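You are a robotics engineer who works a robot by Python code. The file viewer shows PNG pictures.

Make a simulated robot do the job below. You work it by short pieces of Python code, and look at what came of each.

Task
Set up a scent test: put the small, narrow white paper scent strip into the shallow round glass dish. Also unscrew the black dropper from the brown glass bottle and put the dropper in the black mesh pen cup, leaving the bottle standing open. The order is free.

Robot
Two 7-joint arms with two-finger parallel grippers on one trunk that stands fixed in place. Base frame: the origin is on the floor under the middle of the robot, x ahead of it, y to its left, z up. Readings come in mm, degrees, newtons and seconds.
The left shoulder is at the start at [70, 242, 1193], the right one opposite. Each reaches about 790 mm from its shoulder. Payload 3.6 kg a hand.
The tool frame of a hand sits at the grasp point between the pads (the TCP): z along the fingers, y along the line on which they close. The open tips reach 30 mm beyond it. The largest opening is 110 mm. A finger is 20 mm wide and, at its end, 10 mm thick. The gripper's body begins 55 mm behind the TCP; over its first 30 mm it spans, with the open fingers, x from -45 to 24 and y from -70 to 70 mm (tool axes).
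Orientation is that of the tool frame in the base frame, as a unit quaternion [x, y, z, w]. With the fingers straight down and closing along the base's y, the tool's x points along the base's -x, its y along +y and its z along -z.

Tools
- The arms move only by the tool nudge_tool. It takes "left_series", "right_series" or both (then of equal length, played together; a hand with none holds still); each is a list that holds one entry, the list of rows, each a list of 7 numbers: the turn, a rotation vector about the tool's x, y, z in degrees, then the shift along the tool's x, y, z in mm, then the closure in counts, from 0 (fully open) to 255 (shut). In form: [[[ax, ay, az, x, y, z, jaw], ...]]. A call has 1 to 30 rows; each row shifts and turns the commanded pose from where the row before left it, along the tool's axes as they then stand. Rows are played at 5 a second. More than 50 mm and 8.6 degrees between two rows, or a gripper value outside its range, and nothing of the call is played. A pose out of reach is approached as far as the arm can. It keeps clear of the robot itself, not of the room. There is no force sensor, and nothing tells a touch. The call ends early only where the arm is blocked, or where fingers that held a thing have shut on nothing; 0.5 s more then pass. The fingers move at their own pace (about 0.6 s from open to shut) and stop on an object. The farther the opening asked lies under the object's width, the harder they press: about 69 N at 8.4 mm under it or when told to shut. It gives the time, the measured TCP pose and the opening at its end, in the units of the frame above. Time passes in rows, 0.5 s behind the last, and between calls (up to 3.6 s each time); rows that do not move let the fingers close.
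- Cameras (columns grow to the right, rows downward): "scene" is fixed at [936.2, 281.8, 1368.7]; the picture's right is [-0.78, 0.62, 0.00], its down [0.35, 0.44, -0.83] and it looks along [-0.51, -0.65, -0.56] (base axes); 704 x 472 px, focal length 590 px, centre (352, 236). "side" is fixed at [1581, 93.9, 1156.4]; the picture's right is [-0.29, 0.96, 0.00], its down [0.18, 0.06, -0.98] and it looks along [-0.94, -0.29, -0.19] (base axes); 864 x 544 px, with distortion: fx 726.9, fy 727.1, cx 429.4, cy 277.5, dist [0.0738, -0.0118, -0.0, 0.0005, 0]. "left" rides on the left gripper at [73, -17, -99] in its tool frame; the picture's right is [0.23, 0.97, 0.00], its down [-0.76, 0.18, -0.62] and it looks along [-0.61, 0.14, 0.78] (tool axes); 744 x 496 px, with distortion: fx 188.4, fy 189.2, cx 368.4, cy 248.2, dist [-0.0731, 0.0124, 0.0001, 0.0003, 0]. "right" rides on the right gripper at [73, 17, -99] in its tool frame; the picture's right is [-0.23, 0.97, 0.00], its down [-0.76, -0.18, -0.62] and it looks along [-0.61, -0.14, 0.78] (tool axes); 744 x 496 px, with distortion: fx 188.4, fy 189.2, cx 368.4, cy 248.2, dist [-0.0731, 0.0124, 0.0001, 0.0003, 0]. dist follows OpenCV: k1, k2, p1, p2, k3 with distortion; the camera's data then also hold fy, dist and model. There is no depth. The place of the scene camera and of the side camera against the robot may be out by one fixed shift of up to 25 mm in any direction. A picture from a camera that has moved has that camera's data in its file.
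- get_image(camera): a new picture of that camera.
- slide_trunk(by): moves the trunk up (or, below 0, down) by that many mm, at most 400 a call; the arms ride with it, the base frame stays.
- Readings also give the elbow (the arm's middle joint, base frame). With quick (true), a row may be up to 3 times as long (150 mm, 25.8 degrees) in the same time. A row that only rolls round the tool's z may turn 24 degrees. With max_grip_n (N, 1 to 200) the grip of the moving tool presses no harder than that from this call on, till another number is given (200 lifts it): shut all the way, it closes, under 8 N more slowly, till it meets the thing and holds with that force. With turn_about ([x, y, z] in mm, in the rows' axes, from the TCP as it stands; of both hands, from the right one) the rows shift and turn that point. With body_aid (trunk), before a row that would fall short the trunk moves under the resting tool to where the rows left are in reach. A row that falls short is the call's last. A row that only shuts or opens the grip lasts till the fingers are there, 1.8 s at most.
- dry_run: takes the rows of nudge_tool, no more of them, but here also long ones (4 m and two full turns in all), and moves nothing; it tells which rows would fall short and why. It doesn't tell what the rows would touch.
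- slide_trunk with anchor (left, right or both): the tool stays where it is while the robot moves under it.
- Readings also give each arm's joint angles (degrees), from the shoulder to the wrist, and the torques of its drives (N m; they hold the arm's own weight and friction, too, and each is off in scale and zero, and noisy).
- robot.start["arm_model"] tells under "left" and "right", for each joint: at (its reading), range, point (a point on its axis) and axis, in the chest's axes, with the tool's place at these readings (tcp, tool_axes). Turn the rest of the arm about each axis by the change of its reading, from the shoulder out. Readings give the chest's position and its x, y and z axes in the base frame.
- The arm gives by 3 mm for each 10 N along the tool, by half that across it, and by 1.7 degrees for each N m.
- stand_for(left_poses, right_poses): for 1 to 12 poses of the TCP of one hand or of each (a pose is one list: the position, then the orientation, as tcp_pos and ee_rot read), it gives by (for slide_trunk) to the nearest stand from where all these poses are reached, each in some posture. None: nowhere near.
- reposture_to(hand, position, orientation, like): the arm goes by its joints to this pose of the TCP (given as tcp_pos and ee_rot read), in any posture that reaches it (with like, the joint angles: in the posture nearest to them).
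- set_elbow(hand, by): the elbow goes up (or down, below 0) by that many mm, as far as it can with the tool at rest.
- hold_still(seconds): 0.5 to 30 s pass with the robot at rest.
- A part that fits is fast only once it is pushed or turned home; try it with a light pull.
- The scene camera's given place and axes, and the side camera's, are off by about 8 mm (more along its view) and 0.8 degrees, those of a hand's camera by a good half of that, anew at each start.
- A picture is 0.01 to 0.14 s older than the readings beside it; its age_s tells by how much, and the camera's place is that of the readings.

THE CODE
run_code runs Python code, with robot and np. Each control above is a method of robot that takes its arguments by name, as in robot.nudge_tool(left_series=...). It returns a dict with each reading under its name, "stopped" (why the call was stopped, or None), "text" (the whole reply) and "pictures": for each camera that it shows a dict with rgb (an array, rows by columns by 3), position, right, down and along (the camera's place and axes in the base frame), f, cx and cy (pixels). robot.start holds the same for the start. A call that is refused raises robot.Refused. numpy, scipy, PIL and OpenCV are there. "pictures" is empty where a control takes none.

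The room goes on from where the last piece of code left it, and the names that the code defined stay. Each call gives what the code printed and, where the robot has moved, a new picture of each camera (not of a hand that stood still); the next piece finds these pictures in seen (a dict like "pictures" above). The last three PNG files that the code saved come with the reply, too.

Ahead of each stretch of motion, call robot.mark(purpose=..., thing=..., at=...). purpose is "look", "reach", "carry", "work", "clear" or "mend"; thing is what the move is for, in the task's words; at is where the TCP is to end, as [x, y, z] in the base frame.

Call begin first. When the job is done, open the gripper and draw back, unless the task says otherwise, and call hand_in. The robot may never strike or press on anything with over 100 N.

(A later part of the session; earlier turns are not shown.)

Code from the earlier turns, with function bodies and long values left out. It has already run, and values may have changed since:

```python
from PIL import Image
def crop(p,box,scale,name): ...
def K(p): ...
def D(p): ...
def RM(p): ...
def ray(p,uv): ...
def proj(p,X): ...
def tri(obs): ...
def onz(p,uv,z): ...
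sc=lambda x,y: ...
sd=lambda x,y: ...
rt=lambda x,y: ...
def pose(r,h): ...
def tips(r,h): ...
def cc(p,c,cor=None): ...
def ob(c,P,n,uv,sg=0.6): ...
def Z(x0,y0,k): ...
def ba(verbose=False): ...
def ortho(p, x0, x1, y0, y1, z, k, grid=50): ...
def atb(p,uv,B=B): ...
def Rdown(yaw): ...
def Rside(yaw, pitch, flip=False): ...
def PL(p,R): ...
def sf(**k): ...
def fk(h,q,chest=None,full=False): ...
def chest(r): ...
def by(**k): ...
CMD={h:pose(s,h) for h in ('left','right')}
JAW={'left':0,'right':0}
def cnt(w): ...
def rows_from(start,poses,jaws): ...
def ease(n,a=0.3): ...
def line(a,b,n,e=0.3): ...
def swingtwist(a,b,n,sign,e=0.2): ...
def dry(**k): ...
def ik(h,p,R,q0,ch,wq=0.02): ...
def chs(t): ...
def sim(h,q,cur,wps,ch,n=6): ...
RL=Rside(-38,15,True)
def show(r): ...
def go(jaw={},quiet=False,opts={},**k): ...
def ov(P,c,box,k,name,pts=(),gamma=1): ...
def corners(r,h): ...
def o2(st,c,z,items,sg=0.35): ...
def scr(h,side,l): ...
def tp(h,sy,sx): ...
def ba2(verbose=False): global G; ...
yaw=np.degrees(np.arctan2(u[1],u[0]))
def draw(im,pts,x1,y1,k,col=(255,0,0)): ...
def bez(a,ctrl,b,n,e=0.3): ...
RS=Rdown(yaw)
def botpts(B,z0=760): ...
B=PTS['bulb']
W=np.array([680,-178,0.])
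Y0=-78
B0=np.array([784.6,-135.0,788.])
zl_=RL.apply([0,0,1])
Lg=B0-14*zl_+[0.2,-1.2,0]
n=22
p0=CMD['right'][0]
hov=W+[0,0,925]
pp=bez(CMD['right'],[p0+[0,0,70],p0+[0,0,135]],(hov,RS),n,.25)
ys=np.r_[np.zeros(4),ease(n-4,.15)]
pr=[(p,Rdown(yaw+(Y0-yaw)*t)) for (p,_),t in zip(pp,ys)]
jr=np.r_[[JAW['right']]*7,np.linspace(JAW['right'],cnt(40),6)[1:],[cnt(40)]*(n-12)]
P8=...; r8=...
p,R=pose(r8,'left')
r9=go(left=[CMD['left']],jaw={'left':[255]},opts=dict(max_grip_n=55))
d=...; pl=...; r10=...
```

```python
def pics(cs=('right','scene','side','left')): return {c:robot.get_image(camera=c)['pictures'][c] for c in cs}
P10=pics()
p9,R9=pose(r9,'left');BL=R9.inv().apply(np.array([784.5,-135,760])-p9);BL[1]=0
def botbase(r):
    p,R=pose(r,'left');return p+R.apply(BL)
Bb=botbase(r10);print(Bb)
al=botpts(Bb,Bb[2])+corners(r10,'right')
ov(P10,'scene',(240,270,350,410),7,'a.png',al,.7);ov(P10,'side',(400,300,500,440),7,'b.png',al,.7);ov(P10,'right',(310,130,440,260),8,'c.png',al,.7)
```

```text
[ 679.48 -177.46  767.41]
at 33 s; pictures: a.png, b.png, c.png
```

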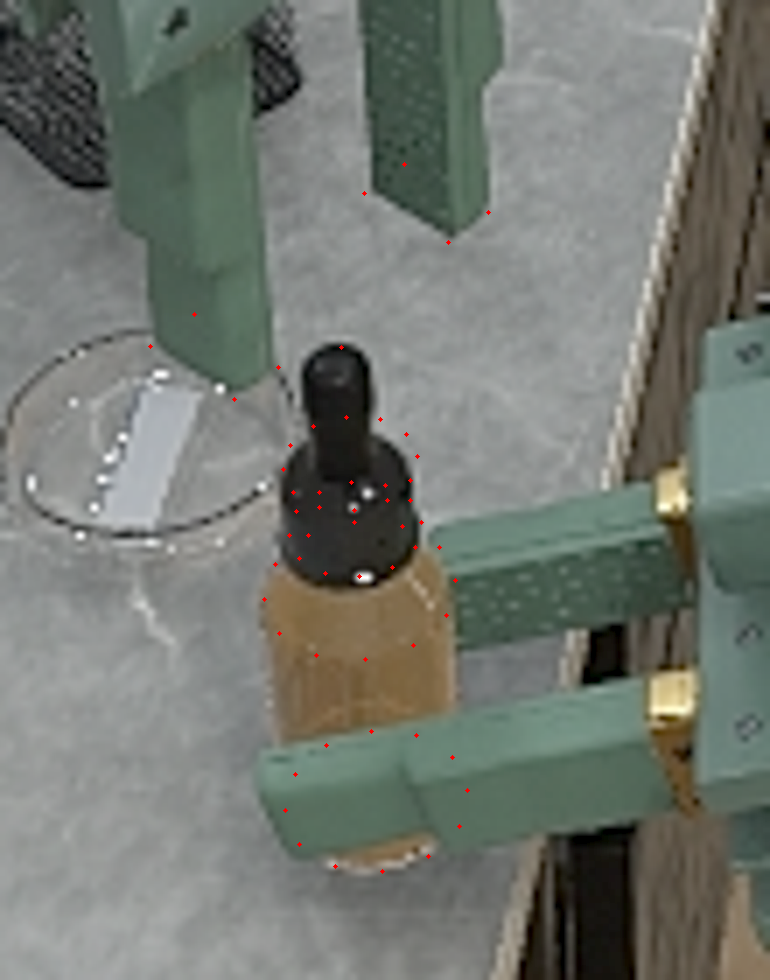

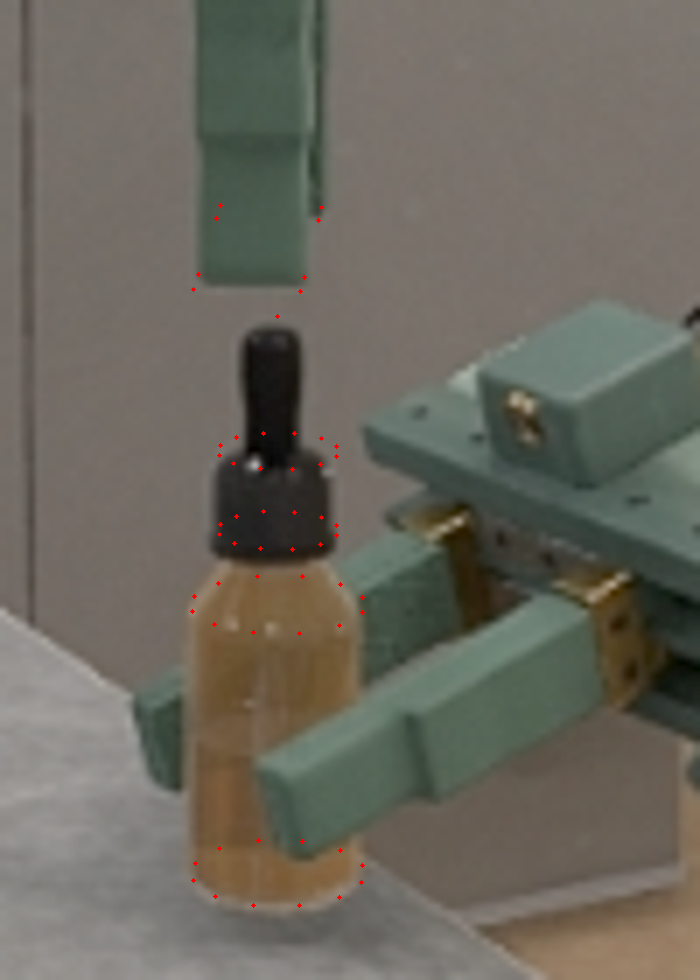

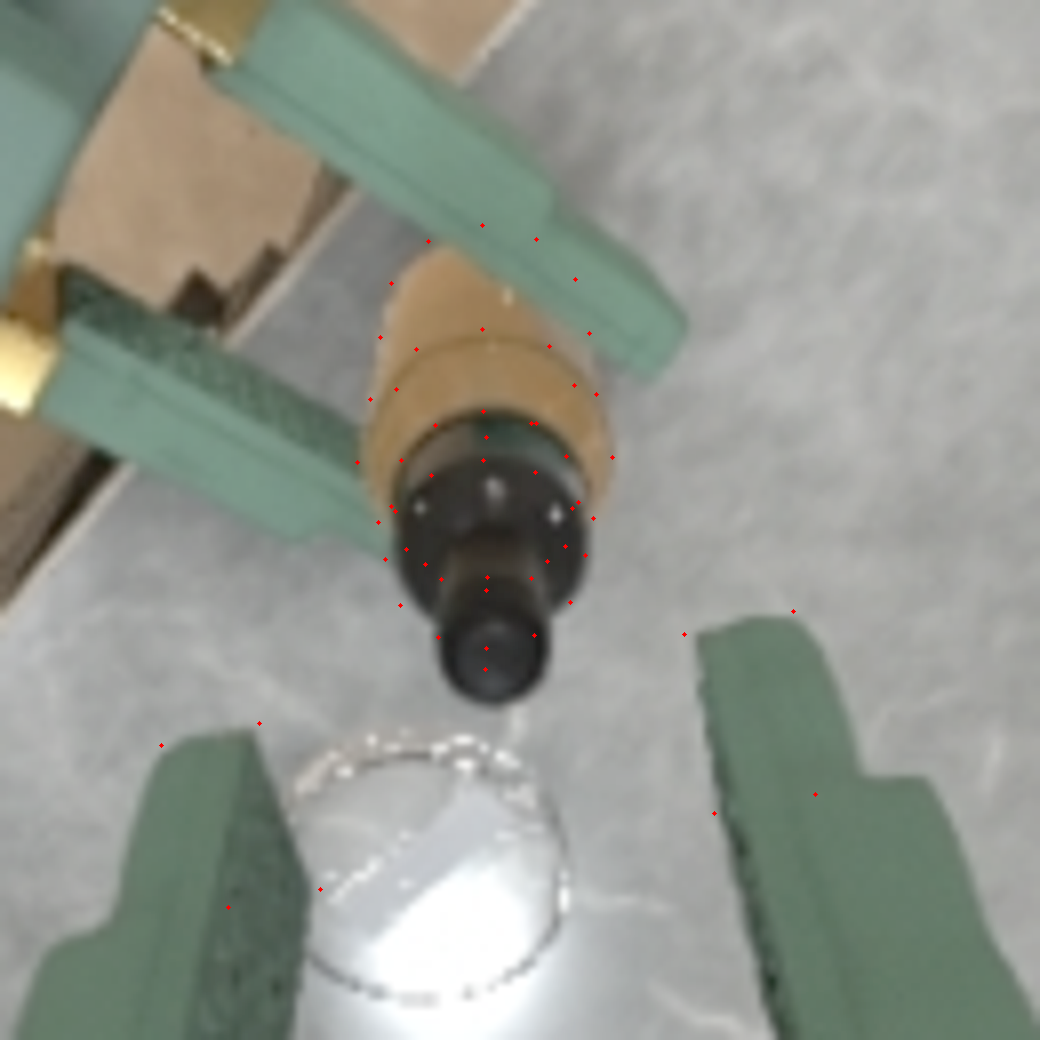

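```python
CAP=np.array([680.0,-176.6,868.])
pr=line(CMD['right'],(CAP,Rdown(Y0)),7)
d=dry(right=pr)
if 'every row' in d['text']:
    robot.mark(purpose='reach',thing='black dropper',at=[680,-178,868])
    r11=go(right=pr)
    P11=pics()
    al=botpts(Bb+[.5,-.7,0],Bb[2]-1.8)+corners(r11,'right')
    ov(P11,'scene',(240,270,350,410),7,'a.png',al,.7);ov(P11,'side',(400,300,500,440),7,'b.png',al,.7);ov(P11,'right',(310,160,440,310),7,'c.png',al,.7)
```

```text
every row is in reach
t 34.8 stopped None
left [ 669.  -168.8  798.8] err [-0.54  2.07  1.18] [-0.02  0.23 -0.04] w 32.2 
   q [71.5, -9.1, -51.6, 92.7, 18.4, -65.5, 46.8] tau [12.87, -4.22, 3.55, 5.88, -0.47, 0.6, -0.15] elb [409.1, 168.2, 708.3]
right [ 679.9 -177.2  866.7] err [-0.1 -0.6 -1.3] [-0.18  0.14  0.02] w 40.6 
   q [147.9, 24.5, -115.6, 72.3, 153.5, -106.8, 152.9] tau [16.5, -1.36, 5.38, -2.85, 0.01, 0.09, -0.01] elb [445.6, -346.6, 1054.2]
chest [168.3, 0.1, 924.1] [0.8859, 0.0, -0.4638] [-39.0, 725.0]
right joints allow a turn about the tool's z of [30.0, -360.0]
at 35 s; pictures: scene, right, side, a.png, b.png, c.png
```

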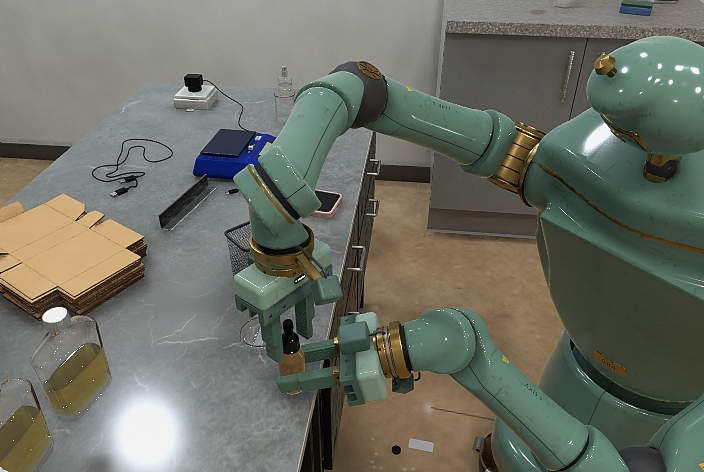

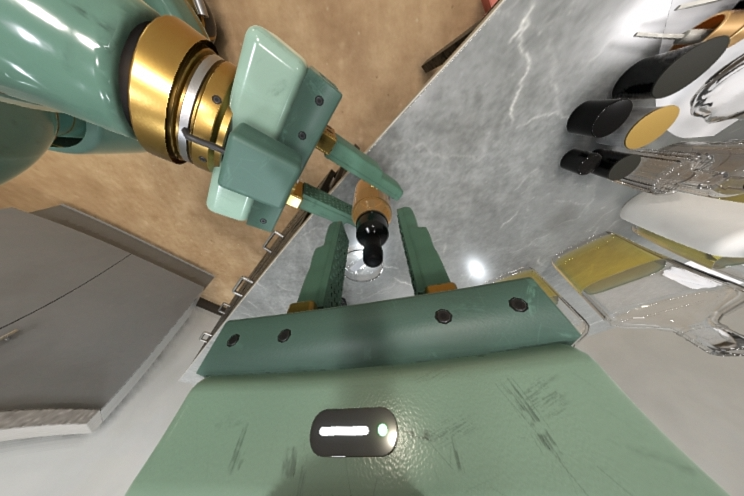

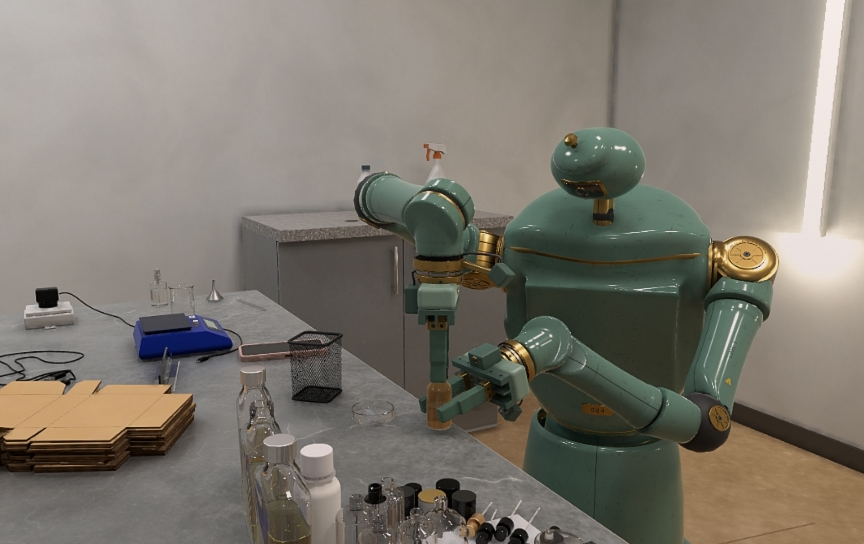

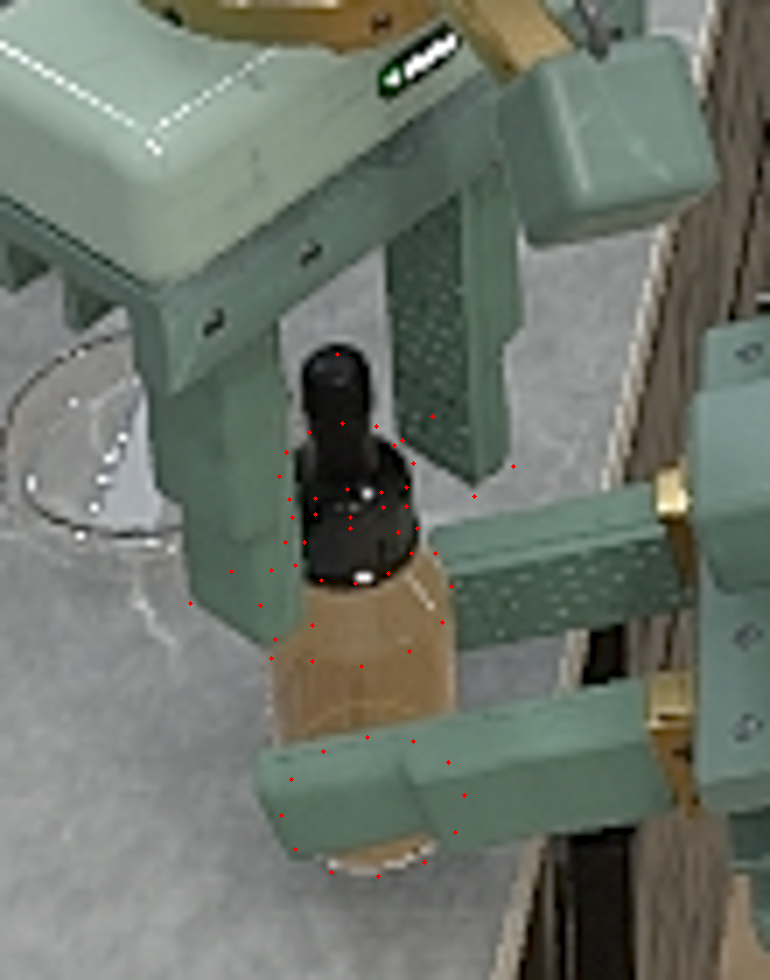

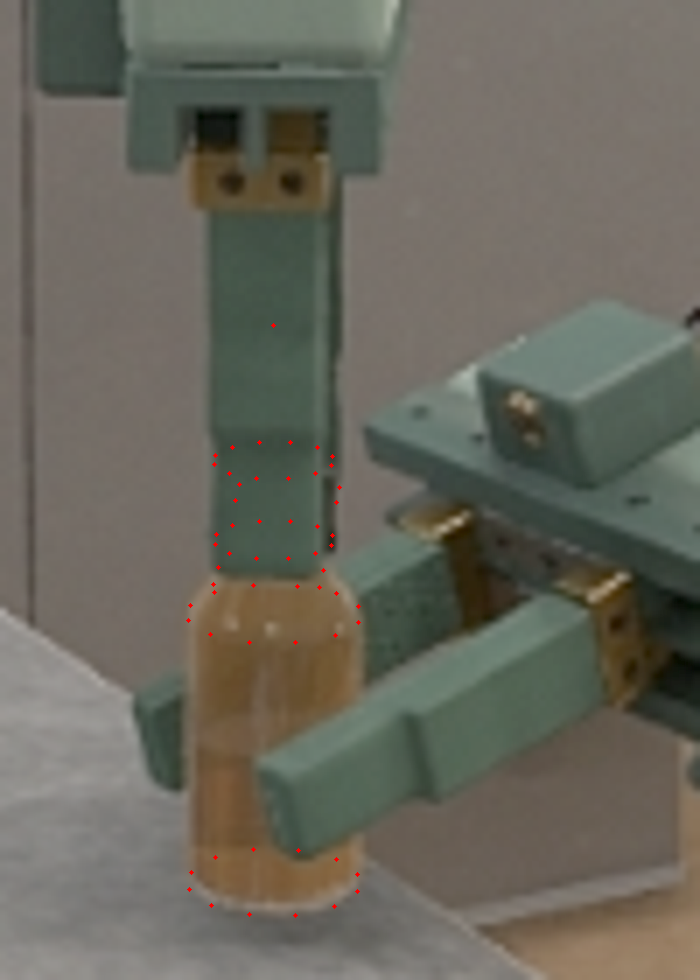

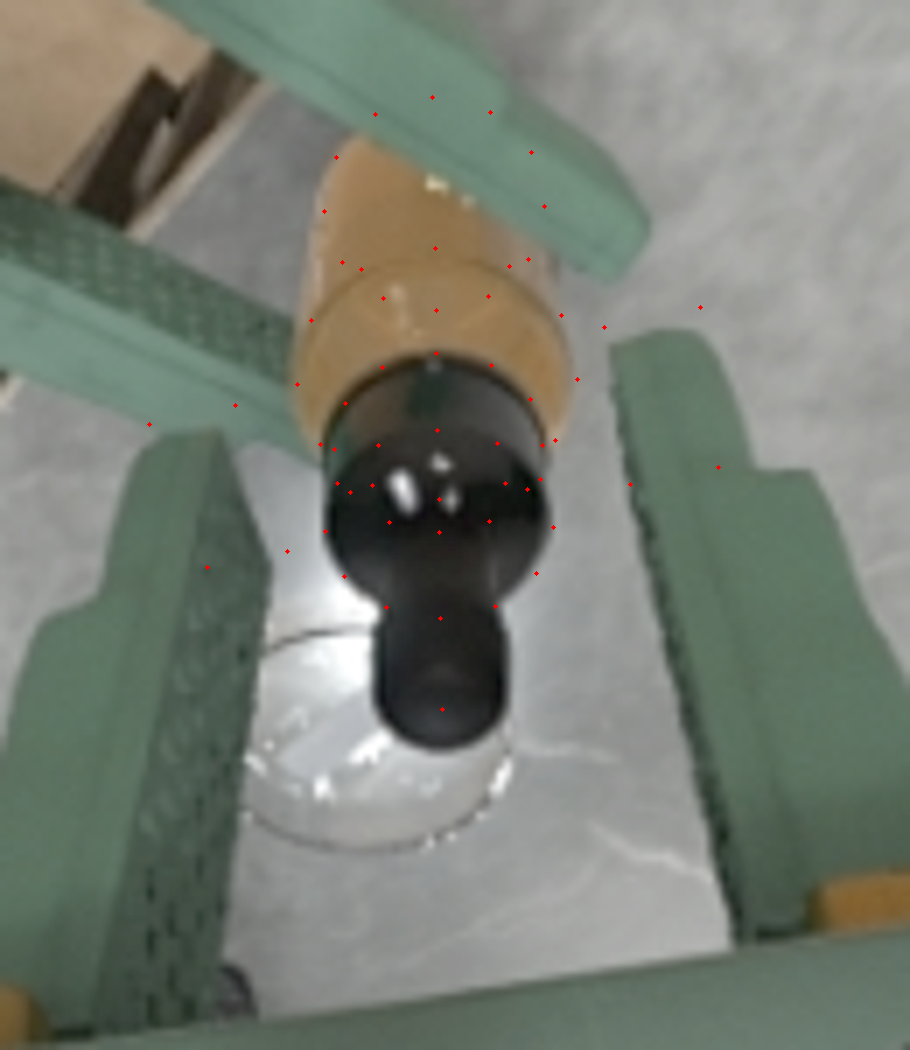

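```python
robot.mark(purpose='work',thing='black dropper',at=[680,-178,870])
r12=go(right=[CMD['right']],jaw={'right':[255]},opts=dict(max_grip_n=55))
P12=pics()
Y1=242
if 19<r12['right_width']<26:
    pr=[(CAP+[0,-0.4*t,2.5*t],Rdown(Y0+(Y1-Y0)*t)) for t in ease(23,.2)]
    d=dry(right=pr)
    if 'every row' in d['text']:
        r13=go(right=pr)
        P13=pics()
        def pair(Pa,Pb,c,box,k,name):
            ims=[]
            for P in (Pa,Pb):
                ov(P,c,box,k,name,(),.7);ims.append(np.array(Image.open(name)))
            Image.fromarray(np.hstack(ims)).save(name)
        pair(P12,P13,'scene',(255,300,330,405),8,'a.png');pair(P12,P13,'side',(405,335,475,440),8,'b.png');pair(P12,P13,'left',(310,180,410,300),6,'c.png')
```

```text
t 35.9 stopped None
left [ 668.7 -168.8  798.7] err [-0.84  2.07  1.08] [ 0.04  0.2  -0.12] w 32.2 
   q [71.5, -9.0, -51.6, 92.7, 18.4, -65.4, 46.7] tau [12.8, -4.41, 3.9, 5.49, -0.77, 0.48, -0.07] elb [409.1, 168.2, 708.3]
right [ 679.8 -177.7  866.7] err [-0.2 -1.1 -1.3] [-0.11  0.23  0.02] w 22.5 
   q [147.9, 24.5, -115.6, 72.2, 153.7, -106.9, 152.9] tau [17.06, -0.65, 5.32, -2.52, 0.2, 0.02, 0.0] elb [445.6, -346.6, 1054.2]
chest [168.3, 0.1, 924.1] [0.8859, 0.0001, -0.4639] [-39.0, 725.0]
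right joints allow a turn about the tool's z of [30.0, -360.0]
every row is in reach
t 40.9 stopped None
left [ 668.6 -168.9  798.8] err [-0.94  1.97  1.18] [0.03 0.11 0.05] w 32.2 
   q [71.3, -9.1, -51.7, 92.7, 17.9, -65.2, 46.8] tau [13.42, -4.64, 3.77, 6.35, -0.54, 0.71, -0.22] elb [408.4, 167.6, 711.6]
right [ 679.1 -178.4  869.2] err [-0.9 -1.4 -1.3] [0.2  0.12 0.01] w 22.5 
   q [124.1, 26.1, -72.7, 72.0, 146.7, -144.1, -138.2] tau [16.93, -0.79, 5.31, 0.02, -0.04, -0.07, -0.01] elb [473.1, -355.1, 957.3]
chest [168.0, 0.1, 924.4] [0.8862, 0.0001, -0.4633] [-39.0, 725.0]
right joints allow a turn about the tool's z of [350.0, -50.0]
at 41 s; pictures: scene, right, side, a.png, b.png, c.png
```

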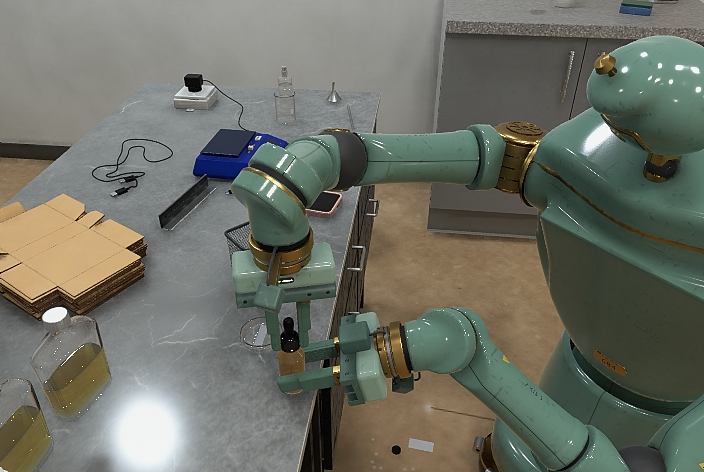

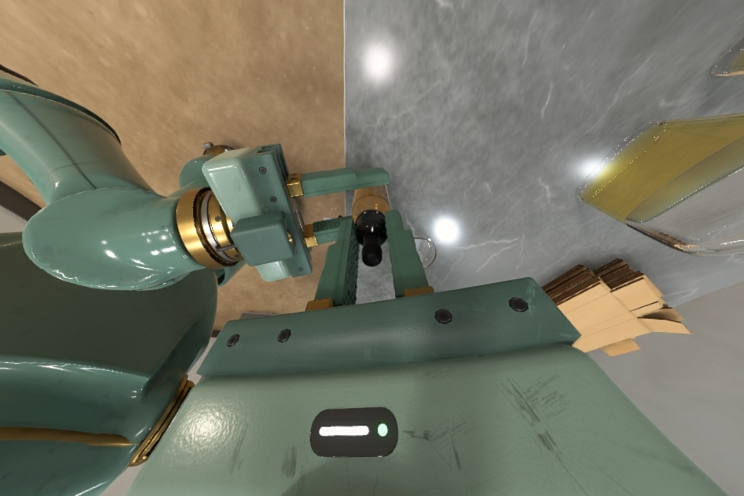

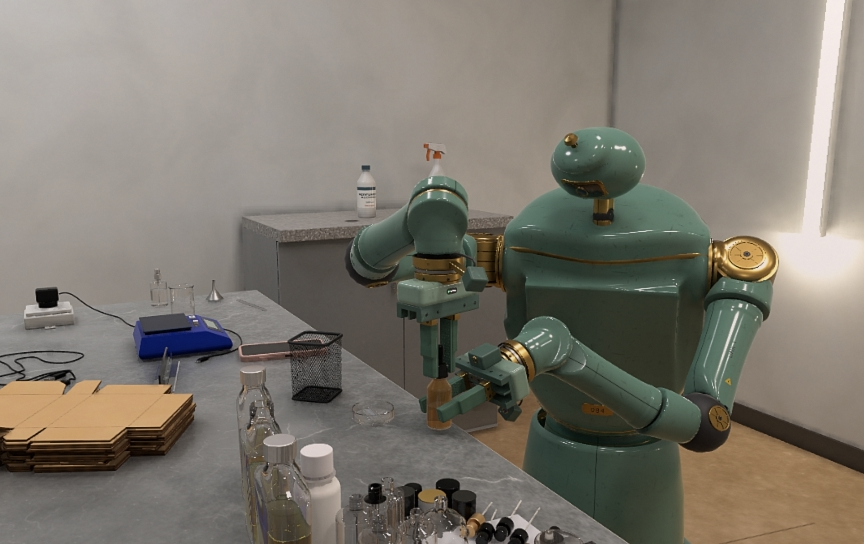

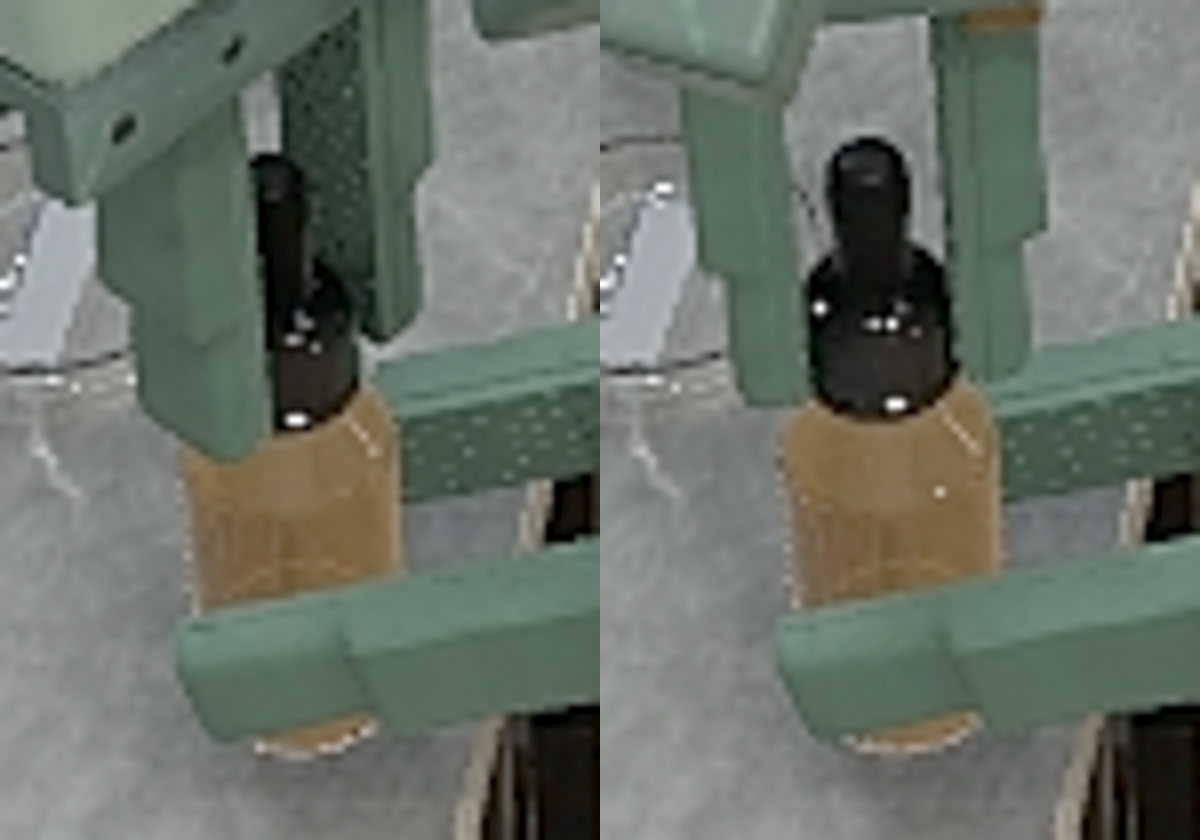

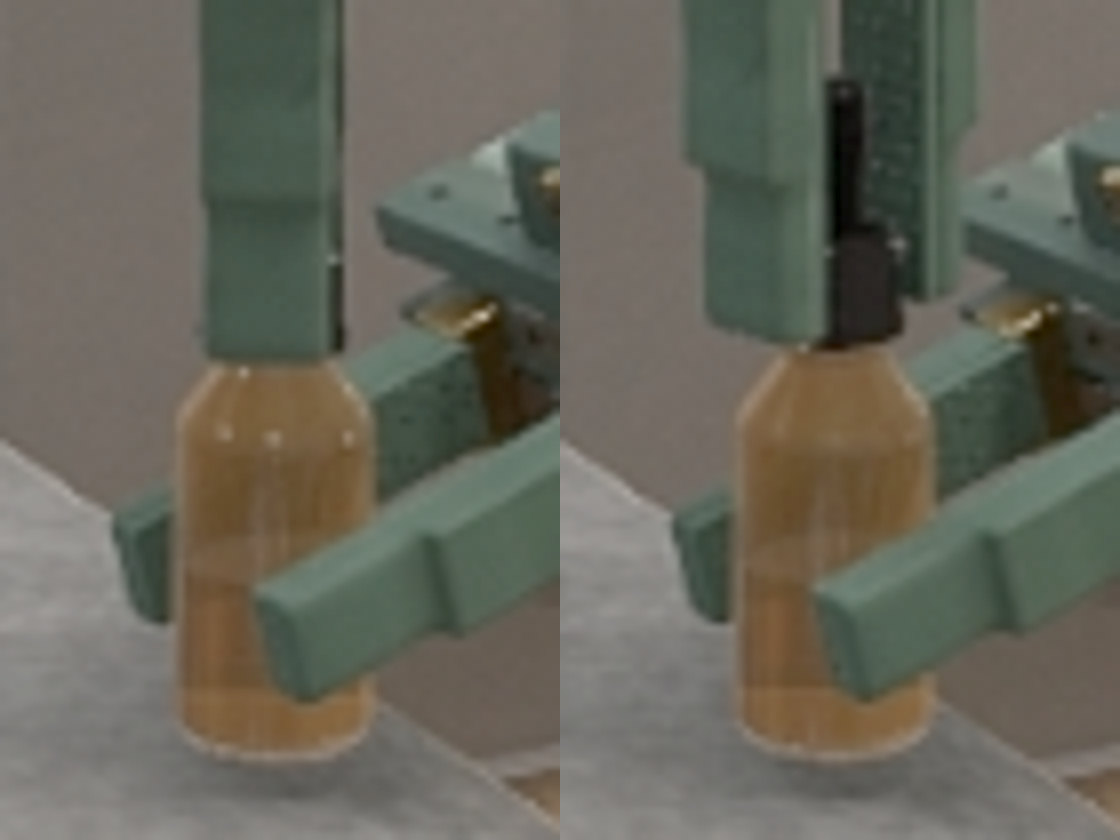

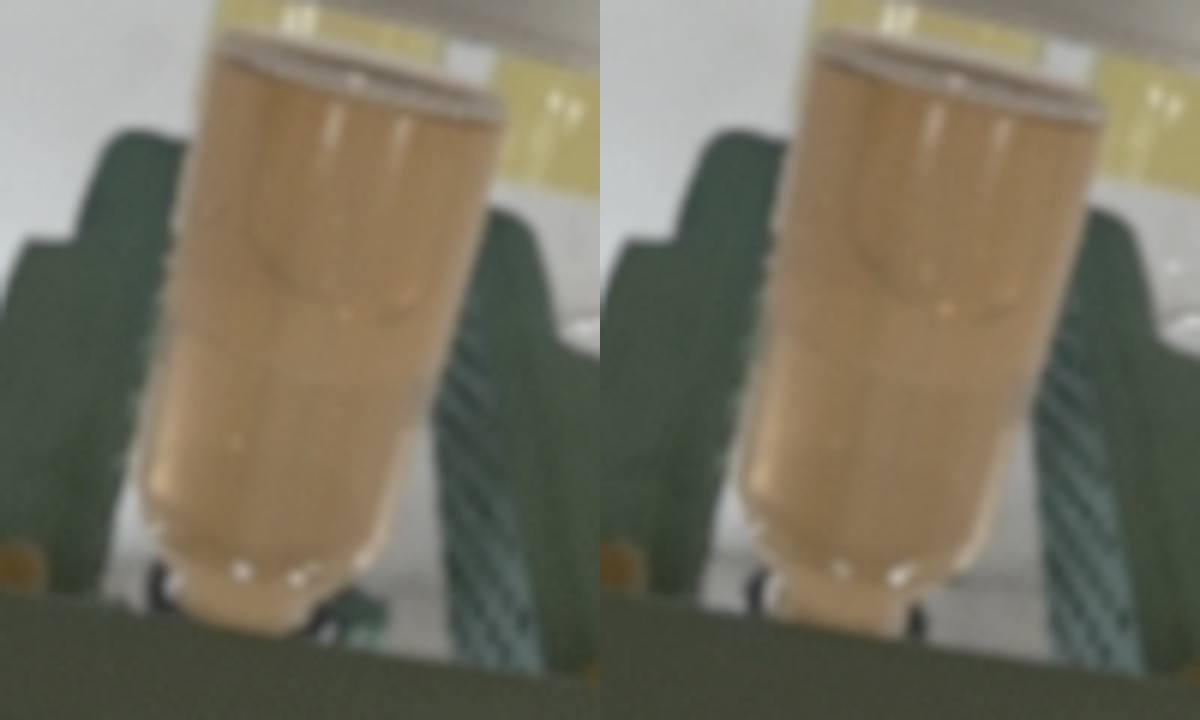

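```python
p0=CMD['right'][0];Y2=268
pr=[(p0+[0,0,4*t],Rdown(Y1+(Y2-Y1)*t)) for t in ease(4,.2)]
d=dry(right=pr)
if 'every row' in d['text']:
    r14=go(right=pr)
    P14=pics()
    pair(P13,P14,'scene',(255,300,330,405),8,'a.png');pair(P13,P14,'side',(405,335,475,440),8,'b.png')
```

```text
every row is in reach
t 42.0 stopped None
left [ 668.4 -169.8  799.6] err [-1.14  1.07  1.98] [-0.1  -0.01 -0.02] w 32.2 
   q [71.4, -9.2, -51.6, 92.7, 18.0, -65.3, 46.8] tau [10.92, -3.45, 2.48, 4.24, -0.14, 0.04, -0.15] elb [409.7, 170.8, 710.6]
right [ 679.3 -177.4  872.1] err [-0.7 -0.4 -2.4] [0.09 0.24 0.22] w 22.5 
   q [121.2, 25.0, -66.9, 71.8, 149.2, -152.5, -157.7] tau [19.51, -0.27, 6.99, 0.16, -0.28, -0.32, -0.1] elb [475.9, -351.1, 945.7]
chest [168.1, 0.0, 924.4] [0.8861, 0.0001, -0.4634] [-39.0, 725.0]
right joints allow a turn about the tool's z of [360.0, -20.0]
at 42 s; pictures: scene, right, side, a.png, b.png
```

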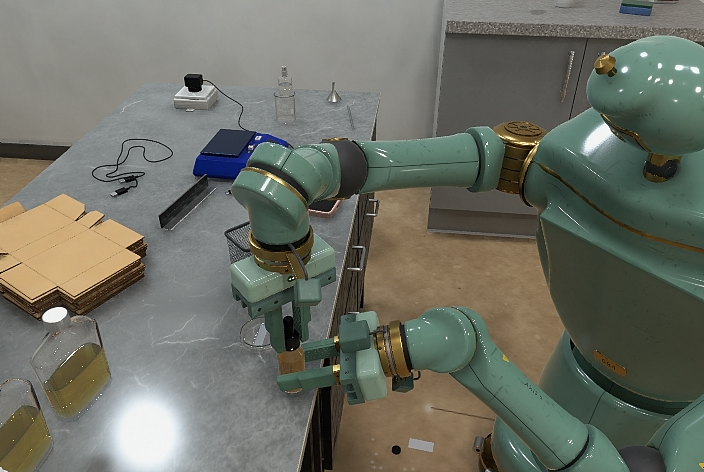

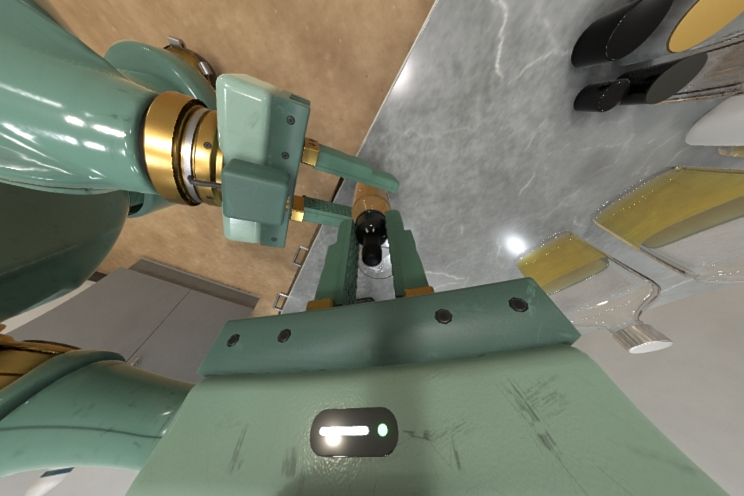

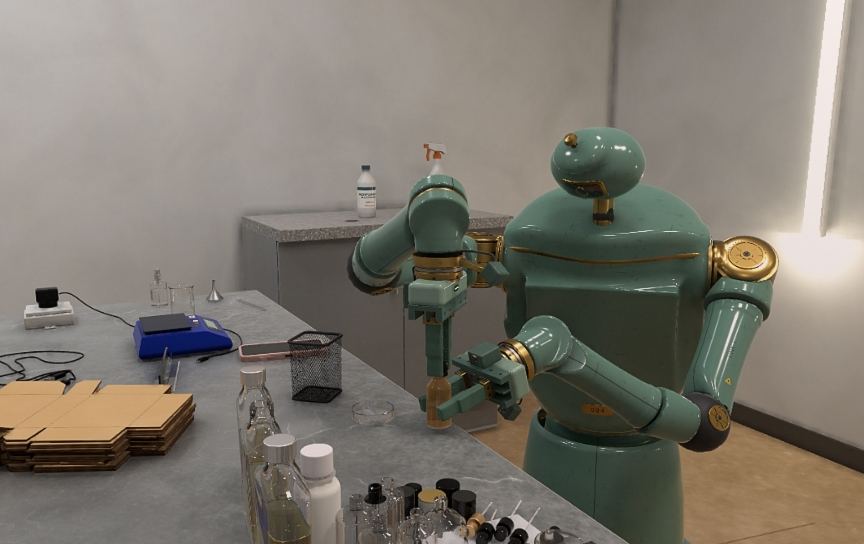

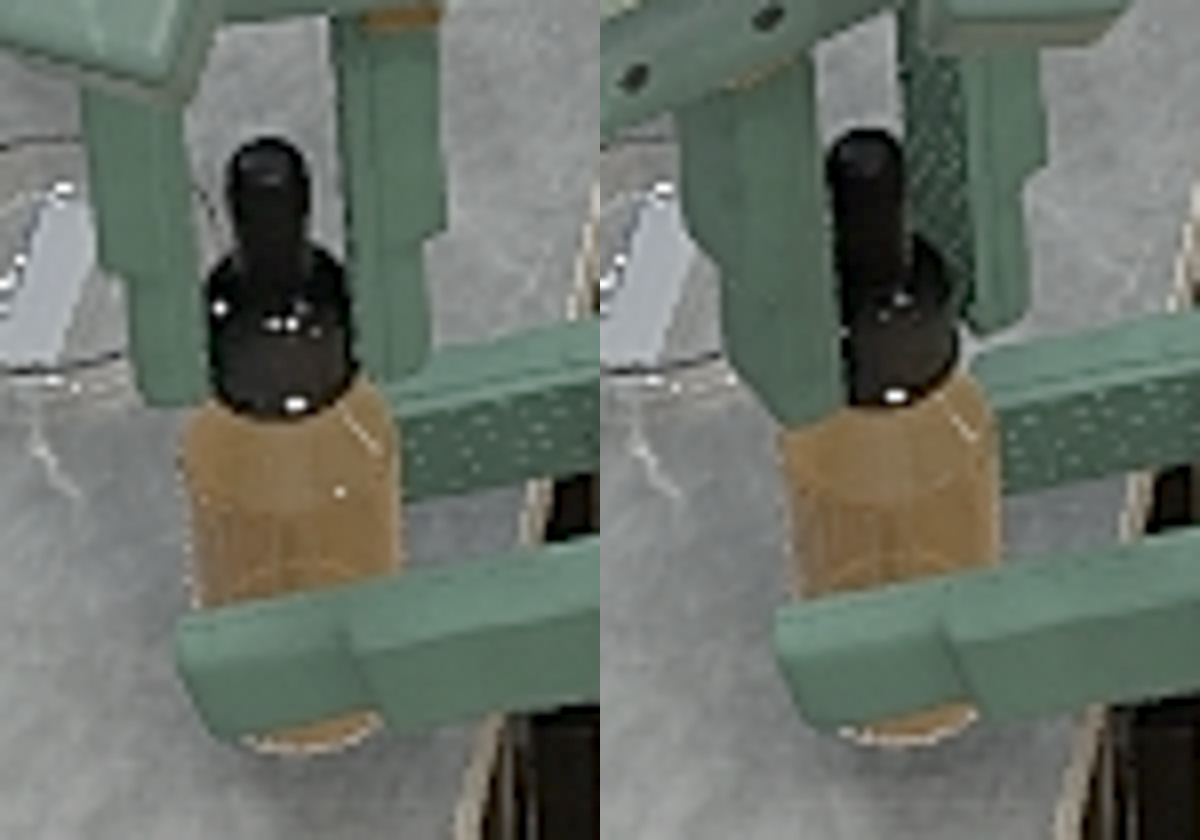

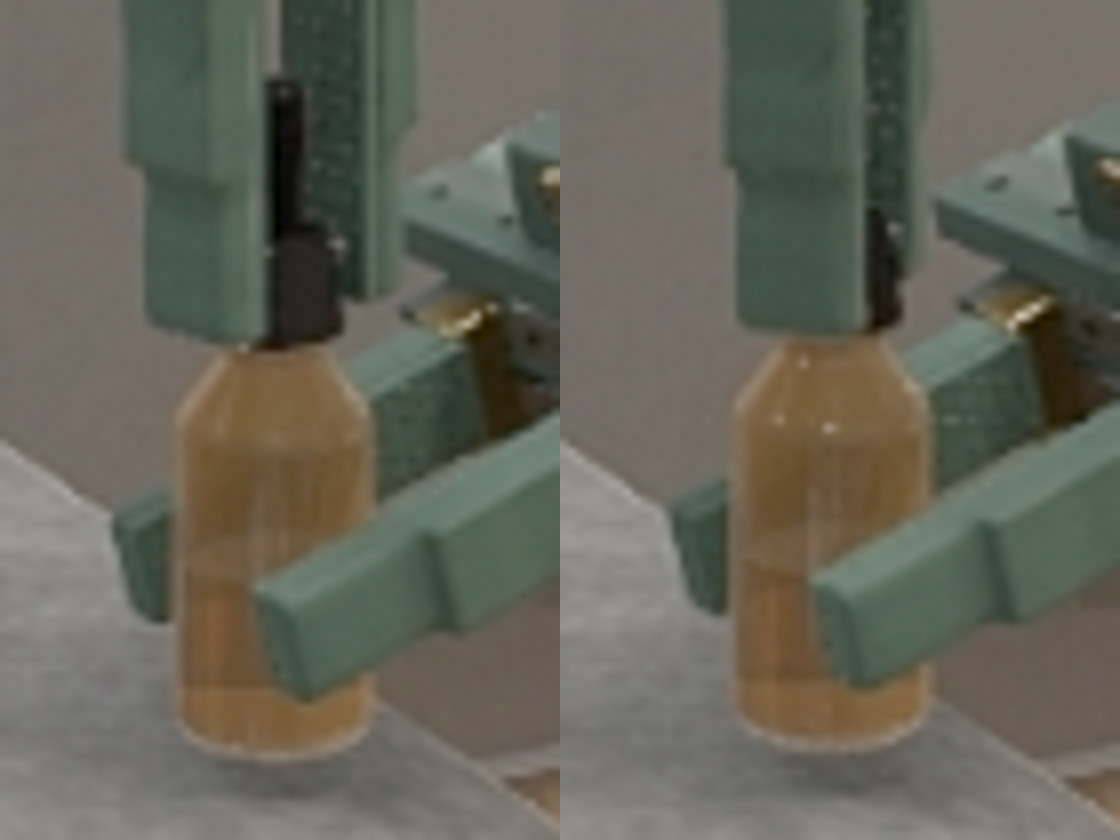

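```python
robot.mark(purpose='work',thing='black dropper',at=[680,-177,876])
pg=CAP+[0,-0.4,2.8]
pr=[(pg+[0,0,1.5],Rdown(Y2)),(pg,Rdown(Y2)),(pg,Rdown(Y2-1))]+[(pg,Rdown(Y2-1+(Y0-Y2+1)*t)) for t in ease(19,.18)]
d=dry(right=pr)
if 'every row' in d['text']:
    r15=go(right=pr,jaw={'right':[cnt(36)]*len(pr)})
    P15=pics()
    ov(P15,'right',(310,160,440,310),7,'c.png',(),.7)
    e=pose(r15,'right')[0]-pg
    if r15['stopped'] is None and np.linalg.norm(e)<3:
        r16=go(right=[CMD['right']],jaw={'right':[255]})
        Y3=135
        pr=[(pg+[0,0,1.7*t+3.5*min(1,t*2)],Rdown(Y0+(Y3-Y0)*t)) for t in ease(15,.2)]
        d=dry(right=pr)
        if 'every row' in d['text'] and 19<r16['right_width']<26:
            r17=go(right=pr)
            P17=pics()
            pair(P15,P17,'scene',(255,300,330,405),8,'a.png');pair(P15,P17,'side',(405,335,475,440),8,'b.png')
```

```text
every row is in reach
t 46.8 stopped None
left [ 669.6 -169.9  796.9] err [ 0.06  0.97 -0.72] [-0.13 -0.08 -0.05] w 32.2 
   q [71.3, -9.0, -51.7, 92.8, 17.9, -65.2, 46.8] tau [12.98, -4.04, 3.5, 6.17, -0.39, 0.63, -0.19] elb [408.2, 170.8, 707.0]
right [ 680.6 -177.6  870.3] err [ 0.6 -0.6 -0.5] [ 0.09 -0.07 -0.23] w 35.7 
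   q [149.4, 23.9, -117.8, 72.1, 154.8, -105.4, 151.6] tau [16.92, -0.64, 5.56, -3.16, 0.01, 0.02, -0.08] elb [445.8, -344.8, 1060.2]
chest [168.4, 0.3, 924.1] [0.8859, 0.0, -0.464] [-39.0, 725.0]
right joints allow a turn about the tool's z of [30.0, -360.0]
t 47.5 stopped None
left [ 670.1 -170.2  796.8] err [ 0.56  0.67 -0.82] [-0.1  -0.01 -0.02] w 32.2 
   q [71.4, -9.1, -51.6, 92.7, 18.1, -65.3, 46.8] tau [12.71, -4.15, 3.01, 6.54, -0.35, 0.63, -0.2] elb [407.0, 170.0, 706.2]
right [ 680.9 -177.4  869.4] err [ 0.9 -0.4 -1.4] [ 0.16  0.02 -0.07] w 22.6 
   q [149.3, 24.0, -117.8, 71.9, 155.0, -105.5, 151.5] tau [16.84, -1.26, 5.22, -3.87, -0.14, -0.03, -0.06] elb [445.8, -344.8, 1060.2]
chest [168.3, 0.1, 924.1] [0.8859, 0.0, -0.4639] [-39.0, 725.0]
right joints allow a turn about the tool's z of [30.0, -360.0]
every row is in reach
t 51.0 stopped None
left [ 669.7 -170.   796.7] err [ 0.16  0.87 -0.92] [-0.05 -0.13  0.07] w 32.2 
   q [71.2, -9.0, -51.7, 92.7, 17.8, -64.9, 46.8] tau [12.95, -4.52, 3.49, 5.83, -0.51, 0.55, -0.15] elb [406.7, 167.3, 710.6]
right [ 679.9 -178.7  874.1] err [-0.1 -1.7 -1.9] [0.28 0.38 0.18] w 22.6 
   q [125.6, 26.2, -74.7, 71.4, 147.2, -142.5, -32.8] tau [18.31, -1.05, 5.63, -0.03, 0.1, -0.06, -0.03] elb [472.9, -353.0, 966.2]
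chest [167.0, -0.1, 924.8] [0.8865, 0.0001, -0.4627] [-39.0, 725.0]
right joints allow a turn about the tool's z of [240.0, -150.0]
at 51 s; pictures: scene, right, side, c.png, a.png, b.png
```

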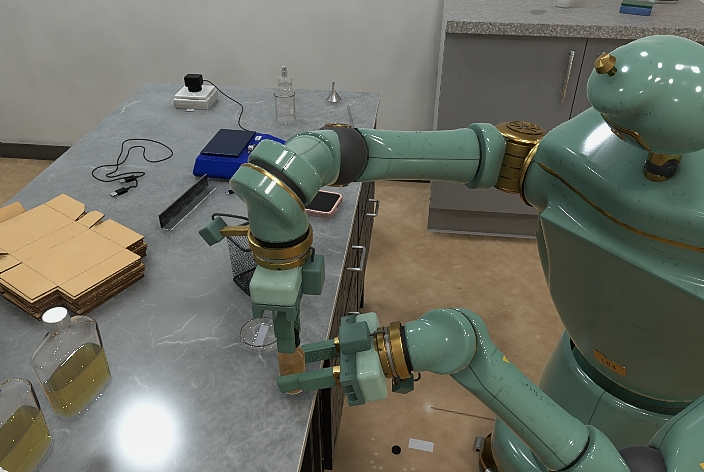

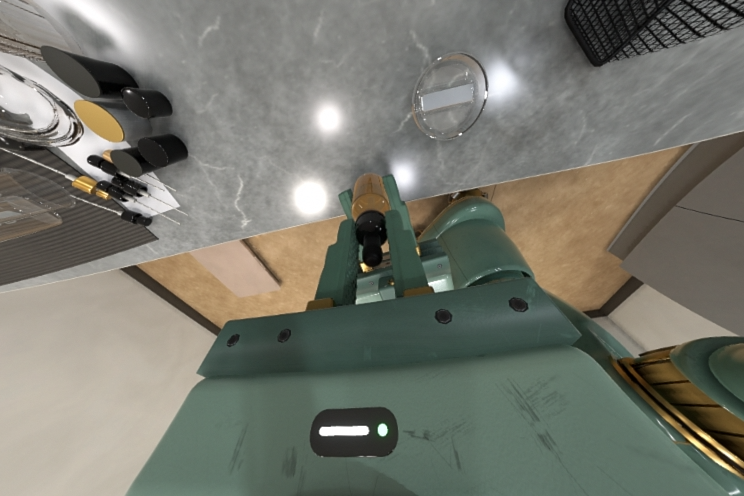

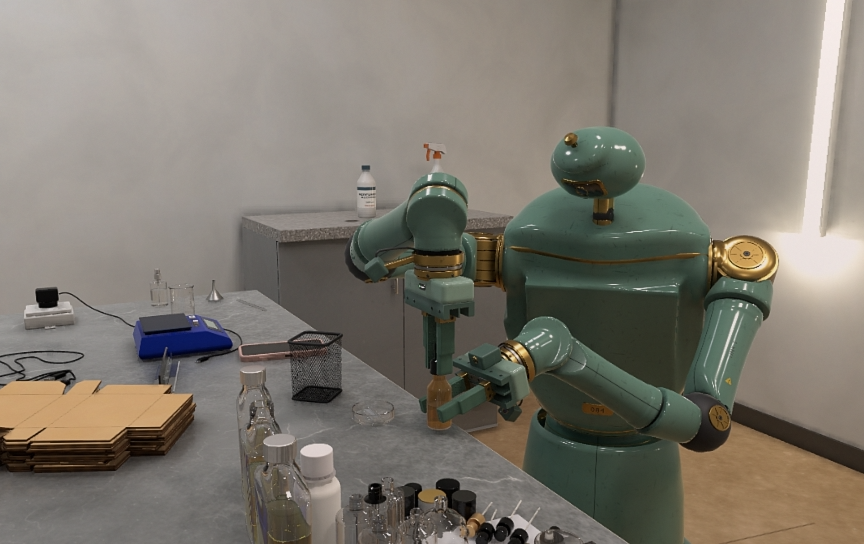

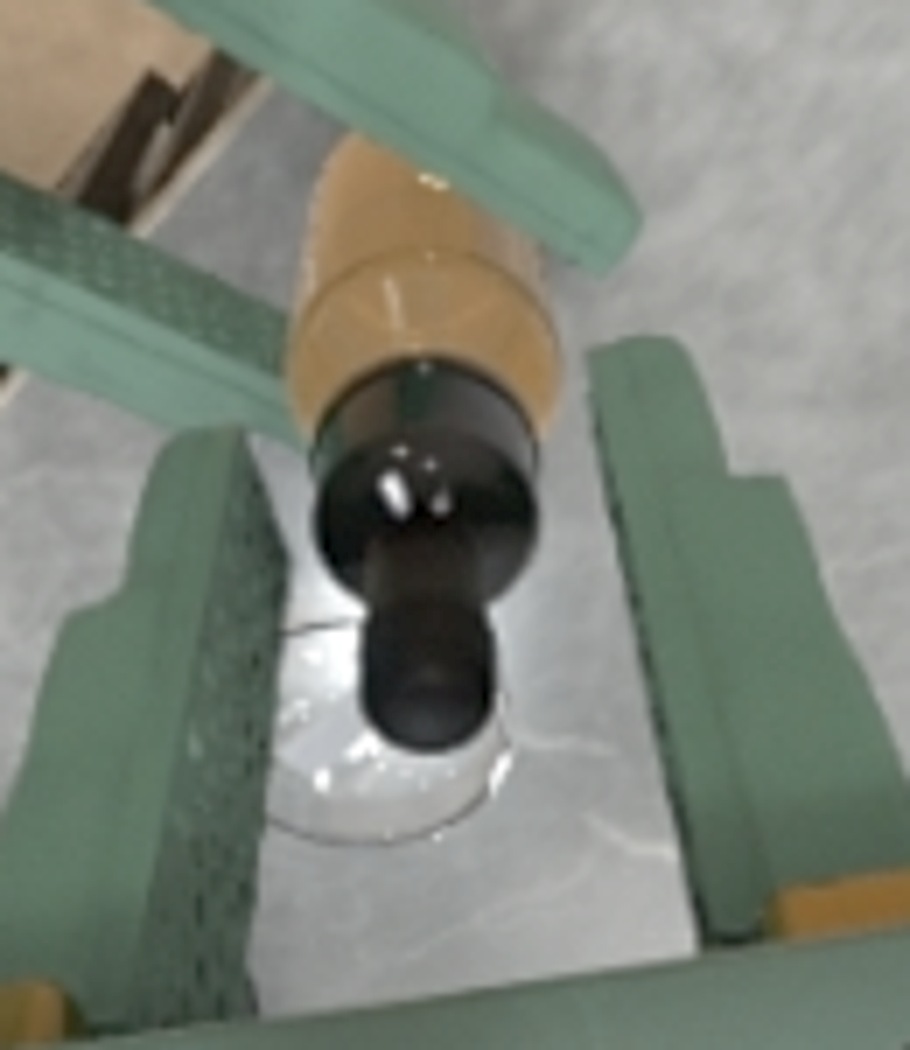

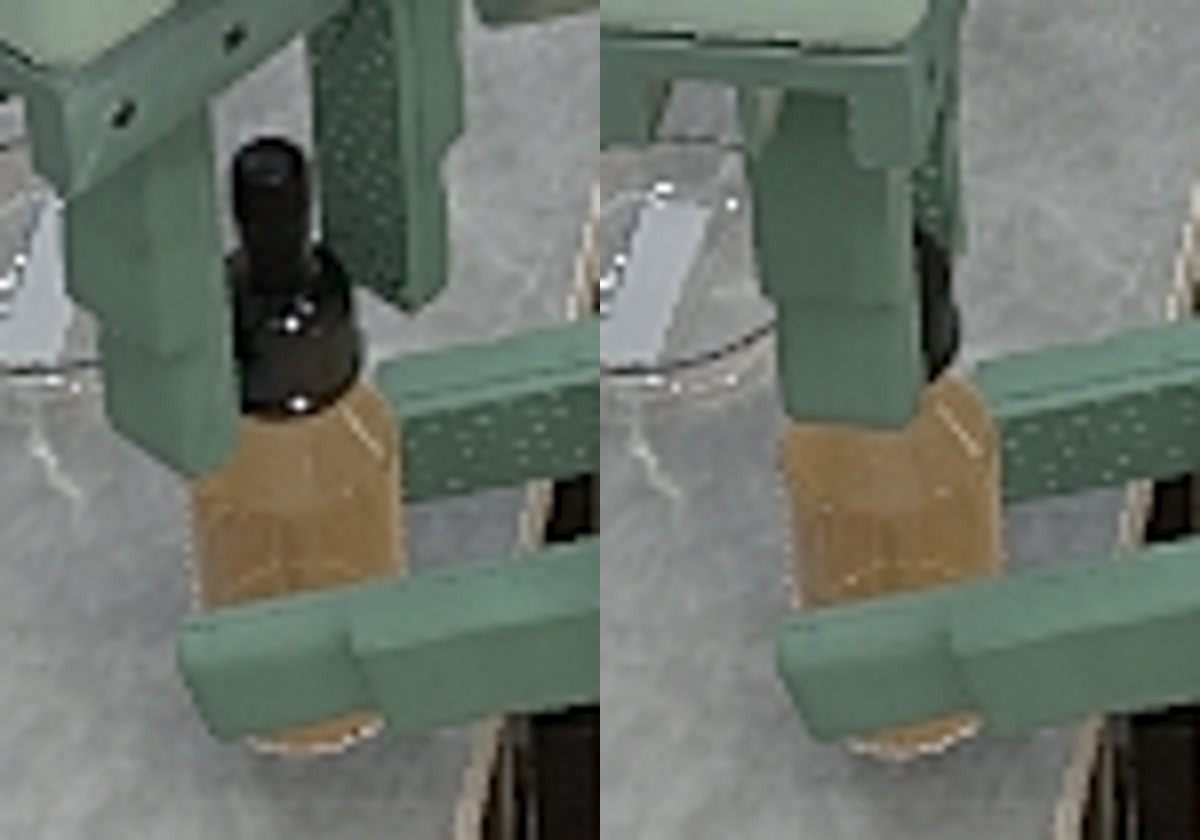

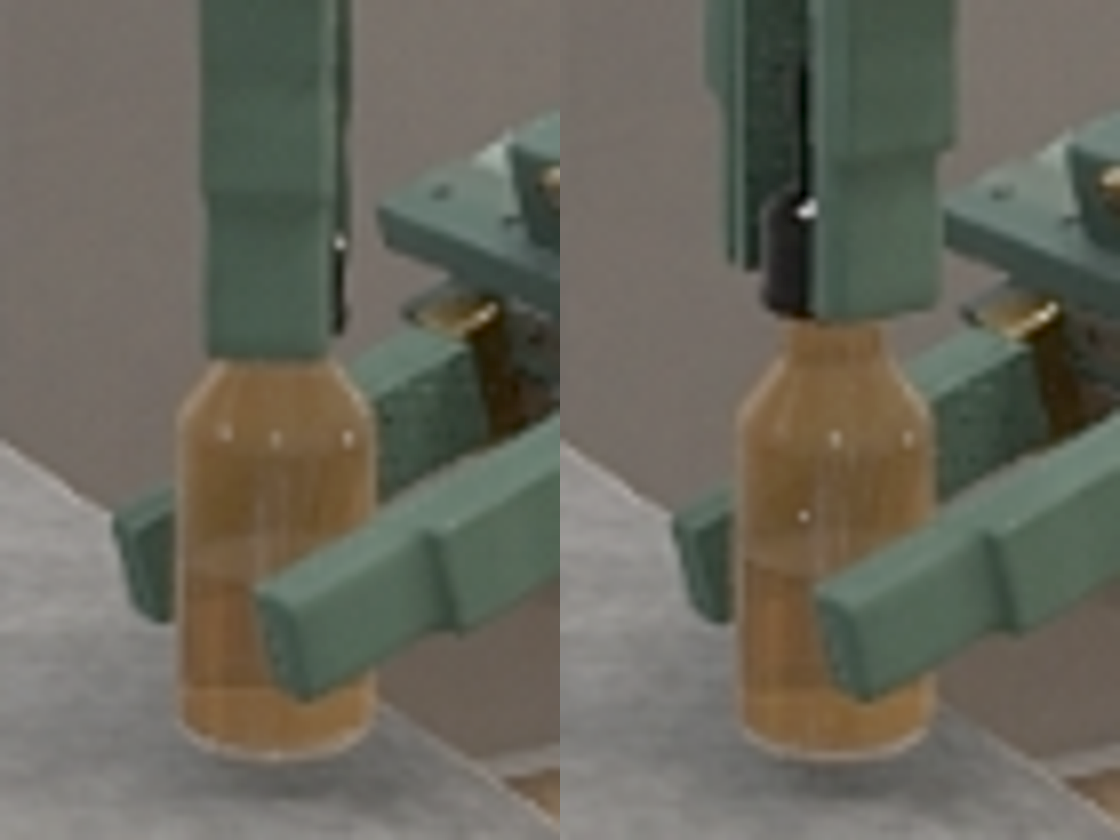

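```python
p0=CMD['right'][0];tgt=np.array([680.3,-176.3,957.])
pr=line(CMD['right'],(tgt,Rdown(Y3)),13,.35)
d=dry(right=pr)
if 'every row' in d['text']:
    robot.mark(purpose='carry',thing='black dropper',at=[float(v) for v in tgt])
    r18=go(right=pr)
    P18=pics()
    ov(P18,'scene',(240,250,340,405),7,'a.png',(),.8);ov(P18,'side',(395,290,485,440),7,'b.png',(),.8);ov(P18,'right',(320,130,430,280),7,'c.png',(),.8)
```

```text
every row is in reach
t 53.9 stopped None
left [ 669.3 -170.1  797.3] err [-0.24  0.77 -0.32] [-0.02 -0.04  0.04] w 32.2 
   q [71.4, -9.1, -51.6, 93.0, 18.0, -65.4, 46.8] tau [13.14, -4.57, 3.65, 5.42, -0.5, 0.52, -0.15] elb [409.6, 171.4, 707.1]
right [ 680.3 -177.1  955. ] err [ 0.  -0.8 -2. ] [ 0.24  0.27 -0.03] w 22.6 
   q [141.8, 21.7, -88.2, 59.3, 161.0, -143.0, -38.1] tau [17.02, -1.21, 5.12, -1.42, -0.08, -0.03, -0.08] elb [461.3, -329.8, 1037.7]
chest [168.3, -0.0, 923.9] [0.8853, 0.0001, -0.4651] [-39.0, 725.0]
right joints allow a turn about the tool's z of [220.0, -150.0]
at 54 s; pictures: scene, right, side, a.png, b.png, c.png
```

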